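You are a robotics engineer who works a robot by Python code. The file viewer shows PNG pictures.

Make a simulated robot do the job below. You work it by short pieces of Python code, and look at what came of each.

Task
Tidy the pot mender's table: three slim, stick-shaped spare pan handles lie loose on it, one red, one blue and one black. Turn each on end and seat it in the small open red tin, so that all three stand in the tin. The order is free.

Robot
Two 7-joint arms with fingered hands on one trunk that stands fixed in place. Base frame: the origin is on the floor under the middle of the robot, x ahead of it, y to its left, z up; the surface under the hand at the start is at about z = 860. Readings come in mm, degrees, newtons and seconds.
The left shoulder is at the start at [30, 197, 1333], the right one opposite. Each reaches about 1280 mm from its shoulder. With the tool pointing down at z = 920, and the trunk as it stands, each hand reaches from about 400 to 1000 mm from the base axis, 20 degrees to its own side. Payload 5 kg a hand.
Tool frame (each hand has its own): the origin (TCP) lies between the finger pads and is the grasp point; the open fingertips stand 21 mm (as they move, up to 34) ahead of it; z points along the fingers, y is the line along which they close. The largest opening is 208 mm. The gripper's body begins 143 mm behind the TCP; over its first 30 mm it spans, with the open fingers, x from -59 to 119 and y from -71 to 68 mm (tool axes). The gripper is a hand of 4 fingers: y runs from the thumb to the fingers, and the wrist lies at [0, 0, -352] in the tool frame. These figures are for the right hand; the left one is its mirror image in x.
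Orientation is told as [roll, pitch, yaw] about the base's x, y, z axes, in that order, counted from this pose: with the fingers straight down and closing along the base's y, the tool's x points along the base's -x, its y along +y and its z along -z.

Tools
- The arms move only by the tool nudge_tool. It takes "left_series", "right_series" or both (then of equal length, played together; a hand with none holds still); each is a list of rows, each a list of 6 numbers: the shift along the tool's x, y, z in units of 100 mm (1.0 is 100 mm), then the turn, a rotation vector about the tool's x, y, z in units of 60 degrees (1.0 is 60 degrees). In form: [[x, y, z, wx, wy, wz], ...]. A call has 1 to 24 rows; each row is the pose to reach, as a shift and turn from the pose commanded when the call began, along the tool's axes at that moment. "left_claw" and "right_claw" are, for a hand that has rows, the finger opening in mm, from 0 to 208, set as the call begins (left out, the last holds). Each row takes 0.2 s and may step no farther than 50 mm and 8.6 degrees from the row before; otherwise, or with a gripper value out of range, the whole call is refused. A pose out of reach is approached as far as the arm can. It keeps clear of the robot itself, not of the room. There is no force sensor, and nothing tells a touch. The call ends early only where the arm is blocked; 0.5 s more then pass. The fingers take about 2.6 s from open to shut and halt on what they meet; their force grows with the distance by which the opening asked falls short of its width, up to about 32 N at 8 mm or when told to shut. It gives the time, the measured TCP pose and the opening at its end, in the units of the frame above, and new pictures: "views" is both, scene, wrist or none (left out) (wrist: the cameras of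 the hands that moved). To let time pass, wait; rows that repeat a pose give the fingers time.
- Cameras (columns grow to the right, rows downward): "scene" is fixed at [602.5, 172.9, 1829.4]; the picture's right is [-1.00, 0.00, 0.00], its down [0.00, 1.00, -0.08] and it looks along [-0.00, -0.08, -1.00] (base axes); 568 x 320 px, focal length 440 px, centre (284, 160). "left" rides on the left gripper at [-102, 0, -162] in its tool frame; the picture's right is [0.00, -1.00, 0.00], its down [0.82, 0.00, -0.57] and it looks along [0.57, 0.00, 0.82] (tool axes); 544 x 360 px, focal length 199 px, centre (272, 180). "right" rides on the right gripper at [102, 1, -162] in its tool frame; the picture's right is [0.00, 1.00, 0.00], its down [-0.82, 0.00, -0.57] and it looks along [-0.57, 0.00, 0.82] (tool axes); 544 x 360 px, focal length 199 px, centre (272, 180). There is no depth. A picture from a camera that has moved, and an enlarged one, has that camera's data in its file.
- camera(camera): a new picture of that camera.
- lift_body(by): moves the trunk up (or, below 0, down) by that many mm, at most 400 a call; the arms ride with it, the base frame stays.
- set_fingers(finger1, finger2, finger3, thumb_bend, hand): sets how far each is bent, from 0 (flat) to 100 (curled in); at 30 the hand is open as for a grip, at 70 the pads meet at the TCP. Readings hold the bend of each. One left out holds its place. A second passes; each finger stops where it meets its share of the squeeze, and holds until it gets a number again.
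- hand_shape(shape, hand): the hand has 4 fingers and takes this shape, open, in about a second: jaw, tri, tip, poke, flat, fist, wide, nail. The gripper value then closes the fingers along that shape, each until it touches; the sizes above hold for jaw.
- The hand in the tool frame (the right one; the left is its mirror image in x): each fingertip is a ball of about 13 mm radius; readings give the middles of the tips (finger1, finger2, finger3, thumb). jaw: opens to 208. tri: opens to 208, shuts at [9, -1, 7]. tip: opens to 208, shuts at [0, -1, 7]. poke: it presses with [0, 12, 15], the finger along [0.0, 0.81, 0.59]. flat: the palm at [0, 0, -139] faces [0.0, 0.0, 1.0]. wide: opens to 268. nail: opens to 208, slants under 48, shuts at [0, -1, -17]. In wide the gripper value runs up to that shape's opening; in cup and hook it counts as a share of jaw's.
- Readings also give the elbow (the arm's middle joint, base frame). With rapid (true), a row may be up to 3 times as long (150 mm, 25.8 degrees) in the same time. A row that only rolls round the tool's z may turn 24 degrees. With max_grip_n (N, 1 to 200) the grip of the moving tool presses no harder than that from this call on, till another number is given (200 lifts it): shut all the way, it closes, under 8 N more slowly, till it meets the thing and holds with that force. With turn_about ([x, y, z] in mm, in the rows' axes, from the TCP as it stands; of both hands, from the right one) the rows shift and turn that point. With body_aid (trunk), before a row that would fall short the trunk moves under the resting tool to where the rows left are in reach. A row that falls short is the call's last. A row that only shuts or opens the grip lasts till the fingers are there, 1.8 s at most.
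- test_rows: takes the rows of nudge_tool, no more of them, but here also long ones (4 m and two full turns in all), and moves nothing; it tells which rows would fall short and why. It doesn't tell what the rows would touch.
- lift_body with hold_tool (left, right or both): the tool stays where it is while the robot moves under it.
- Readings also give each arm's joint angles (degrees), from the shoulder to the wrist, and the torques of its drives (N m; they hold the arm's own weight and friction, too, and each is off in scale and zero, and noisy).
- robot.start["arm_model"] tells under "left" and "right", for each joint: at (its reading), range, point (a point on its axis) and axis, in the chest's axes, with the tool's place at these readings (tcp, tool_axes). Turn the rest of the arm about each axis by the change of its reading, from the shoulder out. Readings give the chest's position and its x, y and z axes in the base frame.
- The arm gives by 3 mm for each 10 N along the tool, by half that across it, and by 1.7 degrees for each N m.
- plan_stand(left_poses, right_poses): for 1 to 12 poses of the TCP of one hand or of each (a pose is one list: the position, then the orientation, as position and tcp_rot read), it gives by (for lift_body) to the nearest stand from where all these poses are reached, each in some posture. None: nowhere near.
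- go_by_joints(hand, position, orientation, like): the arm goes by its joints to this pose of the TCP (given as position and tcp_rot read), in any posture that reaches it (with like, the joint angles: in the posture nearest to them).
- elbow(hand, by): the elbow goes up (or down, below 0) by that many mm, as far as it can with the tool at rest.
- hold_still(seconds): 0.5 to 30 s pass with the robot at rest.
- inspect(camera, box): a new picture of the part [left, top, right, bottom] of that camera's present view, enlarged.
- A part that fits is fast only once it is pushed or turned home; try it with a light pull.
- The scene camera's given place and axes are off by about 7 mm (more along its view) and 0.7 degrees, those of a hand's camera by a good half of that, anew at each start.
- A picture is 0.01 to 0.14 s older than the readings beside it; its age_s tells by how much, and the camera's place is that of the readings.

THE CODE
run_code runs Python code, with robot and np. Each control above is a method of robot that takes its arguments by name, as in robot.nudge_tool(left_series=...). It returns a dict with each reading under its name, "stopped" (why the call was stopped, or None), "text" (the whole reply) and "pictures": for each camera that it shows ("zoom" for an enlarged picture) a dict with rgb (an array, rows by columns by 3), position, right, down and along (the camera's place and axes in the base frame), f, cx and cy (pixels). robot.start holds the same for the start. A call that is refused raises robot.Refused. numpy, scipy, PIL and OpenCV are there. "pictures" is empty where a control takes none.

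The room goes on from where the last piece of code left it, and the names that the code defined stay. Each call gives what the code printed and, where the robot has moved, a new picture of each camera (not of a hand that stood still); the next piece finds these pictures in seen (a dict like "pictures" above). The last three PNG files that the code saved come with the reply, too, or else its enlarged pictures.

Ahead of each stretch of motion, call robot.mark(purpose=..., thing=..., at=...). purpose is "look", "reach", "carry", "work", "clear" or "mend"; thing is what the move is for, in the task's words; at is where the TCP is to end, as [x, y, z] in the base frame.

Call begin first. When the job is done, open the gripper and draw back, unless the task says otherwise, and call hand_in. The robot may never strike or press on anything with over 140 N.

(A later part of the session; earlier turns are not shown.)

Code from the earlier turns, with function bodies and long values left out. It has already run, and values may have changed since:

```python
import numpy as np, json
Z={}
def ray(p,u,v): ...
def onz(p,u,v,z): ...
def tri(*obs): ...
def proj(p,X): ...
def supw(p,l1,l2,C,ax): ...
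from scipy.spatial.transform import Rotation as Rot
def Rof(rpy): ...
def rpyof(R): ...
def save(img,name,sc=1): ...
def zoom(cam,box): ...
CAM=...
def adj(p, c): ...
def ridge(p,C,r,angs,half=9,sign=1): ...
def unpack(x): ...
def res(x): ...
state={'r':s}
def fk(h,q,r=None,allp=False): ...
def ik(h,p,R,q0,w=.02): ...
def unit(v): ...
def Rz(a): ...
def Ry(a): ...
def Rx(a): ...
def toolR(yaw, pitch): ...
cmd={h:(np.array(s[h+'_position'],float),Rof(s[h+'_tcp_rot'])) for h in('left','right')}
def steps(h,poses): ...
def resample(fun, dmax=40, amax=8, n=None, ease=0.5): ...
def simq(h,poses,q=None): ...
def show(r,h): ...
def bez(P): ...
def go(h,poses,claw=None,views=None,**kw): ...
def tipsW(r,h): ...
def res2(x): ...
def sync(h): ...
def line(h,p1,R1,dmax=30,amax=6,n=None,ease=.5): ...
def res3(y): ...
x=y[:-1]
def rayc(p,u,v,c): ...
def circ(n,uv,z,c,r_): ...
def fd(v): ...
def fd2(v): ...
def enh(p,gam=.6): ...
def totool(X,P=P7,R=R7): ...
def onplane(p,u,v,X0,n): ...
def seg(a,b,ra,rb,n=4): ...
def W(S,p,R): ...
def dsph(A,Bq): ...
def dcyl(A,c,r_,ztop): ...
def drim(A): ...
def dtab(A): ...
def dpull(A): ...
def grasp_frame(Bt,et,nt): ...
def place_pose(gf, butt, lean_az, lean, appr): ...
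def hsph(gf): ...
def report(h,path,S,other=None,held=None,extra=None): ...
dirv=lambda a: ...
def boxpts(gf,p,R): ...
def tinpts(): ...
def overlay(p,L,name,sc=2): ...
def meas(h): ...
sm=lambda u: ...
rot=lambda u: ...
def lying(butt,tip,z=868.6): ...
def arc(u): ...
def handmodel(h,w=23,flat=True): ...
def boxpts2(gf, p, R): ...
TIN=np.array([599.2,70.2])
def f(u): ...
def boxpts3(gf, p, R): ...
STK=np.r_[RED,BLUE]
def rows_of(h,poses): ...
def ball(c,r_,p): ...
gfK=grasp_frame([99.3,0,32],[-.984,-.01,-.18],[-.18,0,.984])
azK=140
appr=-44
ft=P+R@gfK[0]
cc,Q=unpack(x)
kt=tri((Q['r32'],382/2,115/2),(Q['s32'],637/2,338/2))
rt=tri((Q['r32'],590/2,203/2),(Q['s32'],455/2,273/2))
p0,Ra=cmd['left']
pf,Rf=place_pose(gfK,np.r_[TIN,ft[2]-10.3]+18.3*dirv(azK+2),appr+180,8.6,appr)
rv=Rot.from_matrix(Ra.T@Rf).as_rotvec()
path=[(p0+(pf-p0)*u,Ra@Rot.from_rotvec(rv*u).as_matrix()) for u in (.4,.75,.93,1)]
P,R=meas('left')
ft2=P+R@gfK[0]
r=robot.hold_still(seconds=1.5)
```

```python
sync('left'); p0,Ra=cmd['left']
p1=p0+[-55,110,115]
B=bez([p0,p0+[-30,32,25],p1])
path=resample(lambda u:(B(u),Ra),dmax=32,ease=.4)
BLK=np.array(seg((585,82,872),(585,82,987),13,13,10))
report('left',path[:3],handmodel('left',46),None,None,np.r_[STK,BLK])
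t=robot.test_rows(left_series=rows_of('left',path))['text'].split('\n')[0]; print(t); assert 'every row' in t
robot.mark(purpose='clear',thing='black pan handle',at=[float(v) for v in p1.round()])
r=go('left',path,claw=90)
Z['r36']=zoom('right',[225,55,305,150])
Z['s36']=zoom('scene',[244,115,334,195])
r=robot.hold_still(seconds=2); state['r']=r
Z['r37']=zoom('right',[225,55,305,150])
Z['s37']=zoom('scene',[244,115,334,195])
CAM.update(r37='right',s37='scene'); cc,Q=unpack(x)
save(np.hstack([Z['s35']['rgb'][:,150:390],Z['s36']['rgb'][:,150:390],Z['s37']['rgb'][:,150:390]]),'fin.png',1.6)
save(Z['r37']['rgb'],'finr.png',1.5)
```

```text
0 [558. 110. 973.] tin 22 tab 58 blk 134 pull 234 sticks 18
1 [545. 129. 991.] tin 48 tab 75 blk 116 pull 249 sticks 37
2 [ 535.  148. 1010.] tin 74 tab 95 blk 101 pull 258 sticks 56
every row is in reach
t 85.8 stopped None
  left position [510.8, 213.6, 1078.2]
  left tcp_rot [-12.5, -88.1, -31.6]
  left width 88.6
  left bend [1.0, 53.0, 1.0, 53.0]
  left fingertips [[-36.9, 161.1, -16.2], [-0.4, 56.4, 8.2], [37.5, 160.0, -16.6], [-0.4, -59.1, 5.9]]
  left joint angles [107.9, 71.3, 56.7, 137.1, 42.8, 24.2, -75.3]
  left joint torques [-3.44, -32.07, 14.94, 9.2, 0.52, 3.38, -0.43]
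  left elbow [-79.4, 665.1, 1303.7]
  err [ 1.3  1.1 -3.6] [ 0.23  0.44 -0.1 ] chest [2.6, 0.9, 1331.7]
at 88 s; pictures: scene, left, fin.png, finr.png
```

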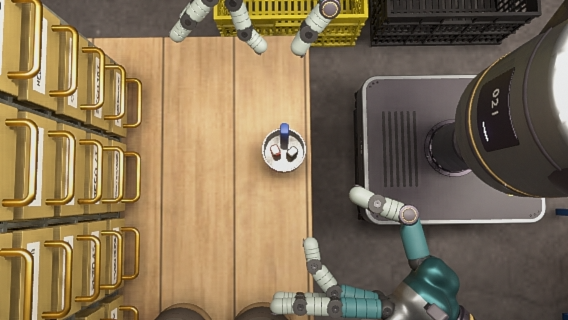

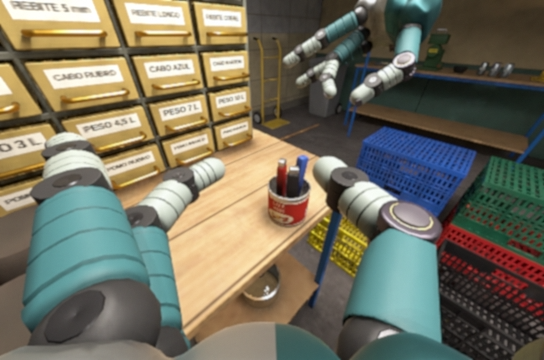

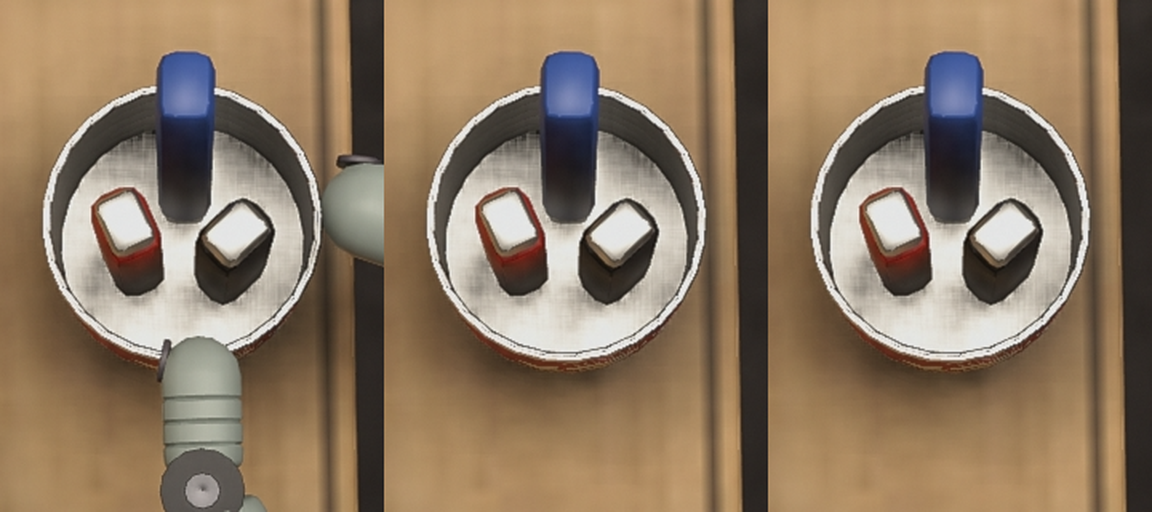

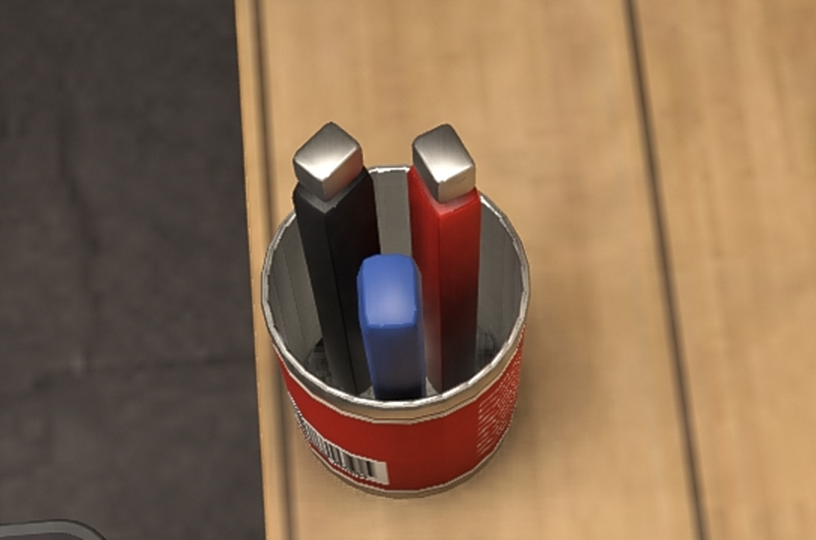

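Request:
hand_in()

```text
Handed in.
```

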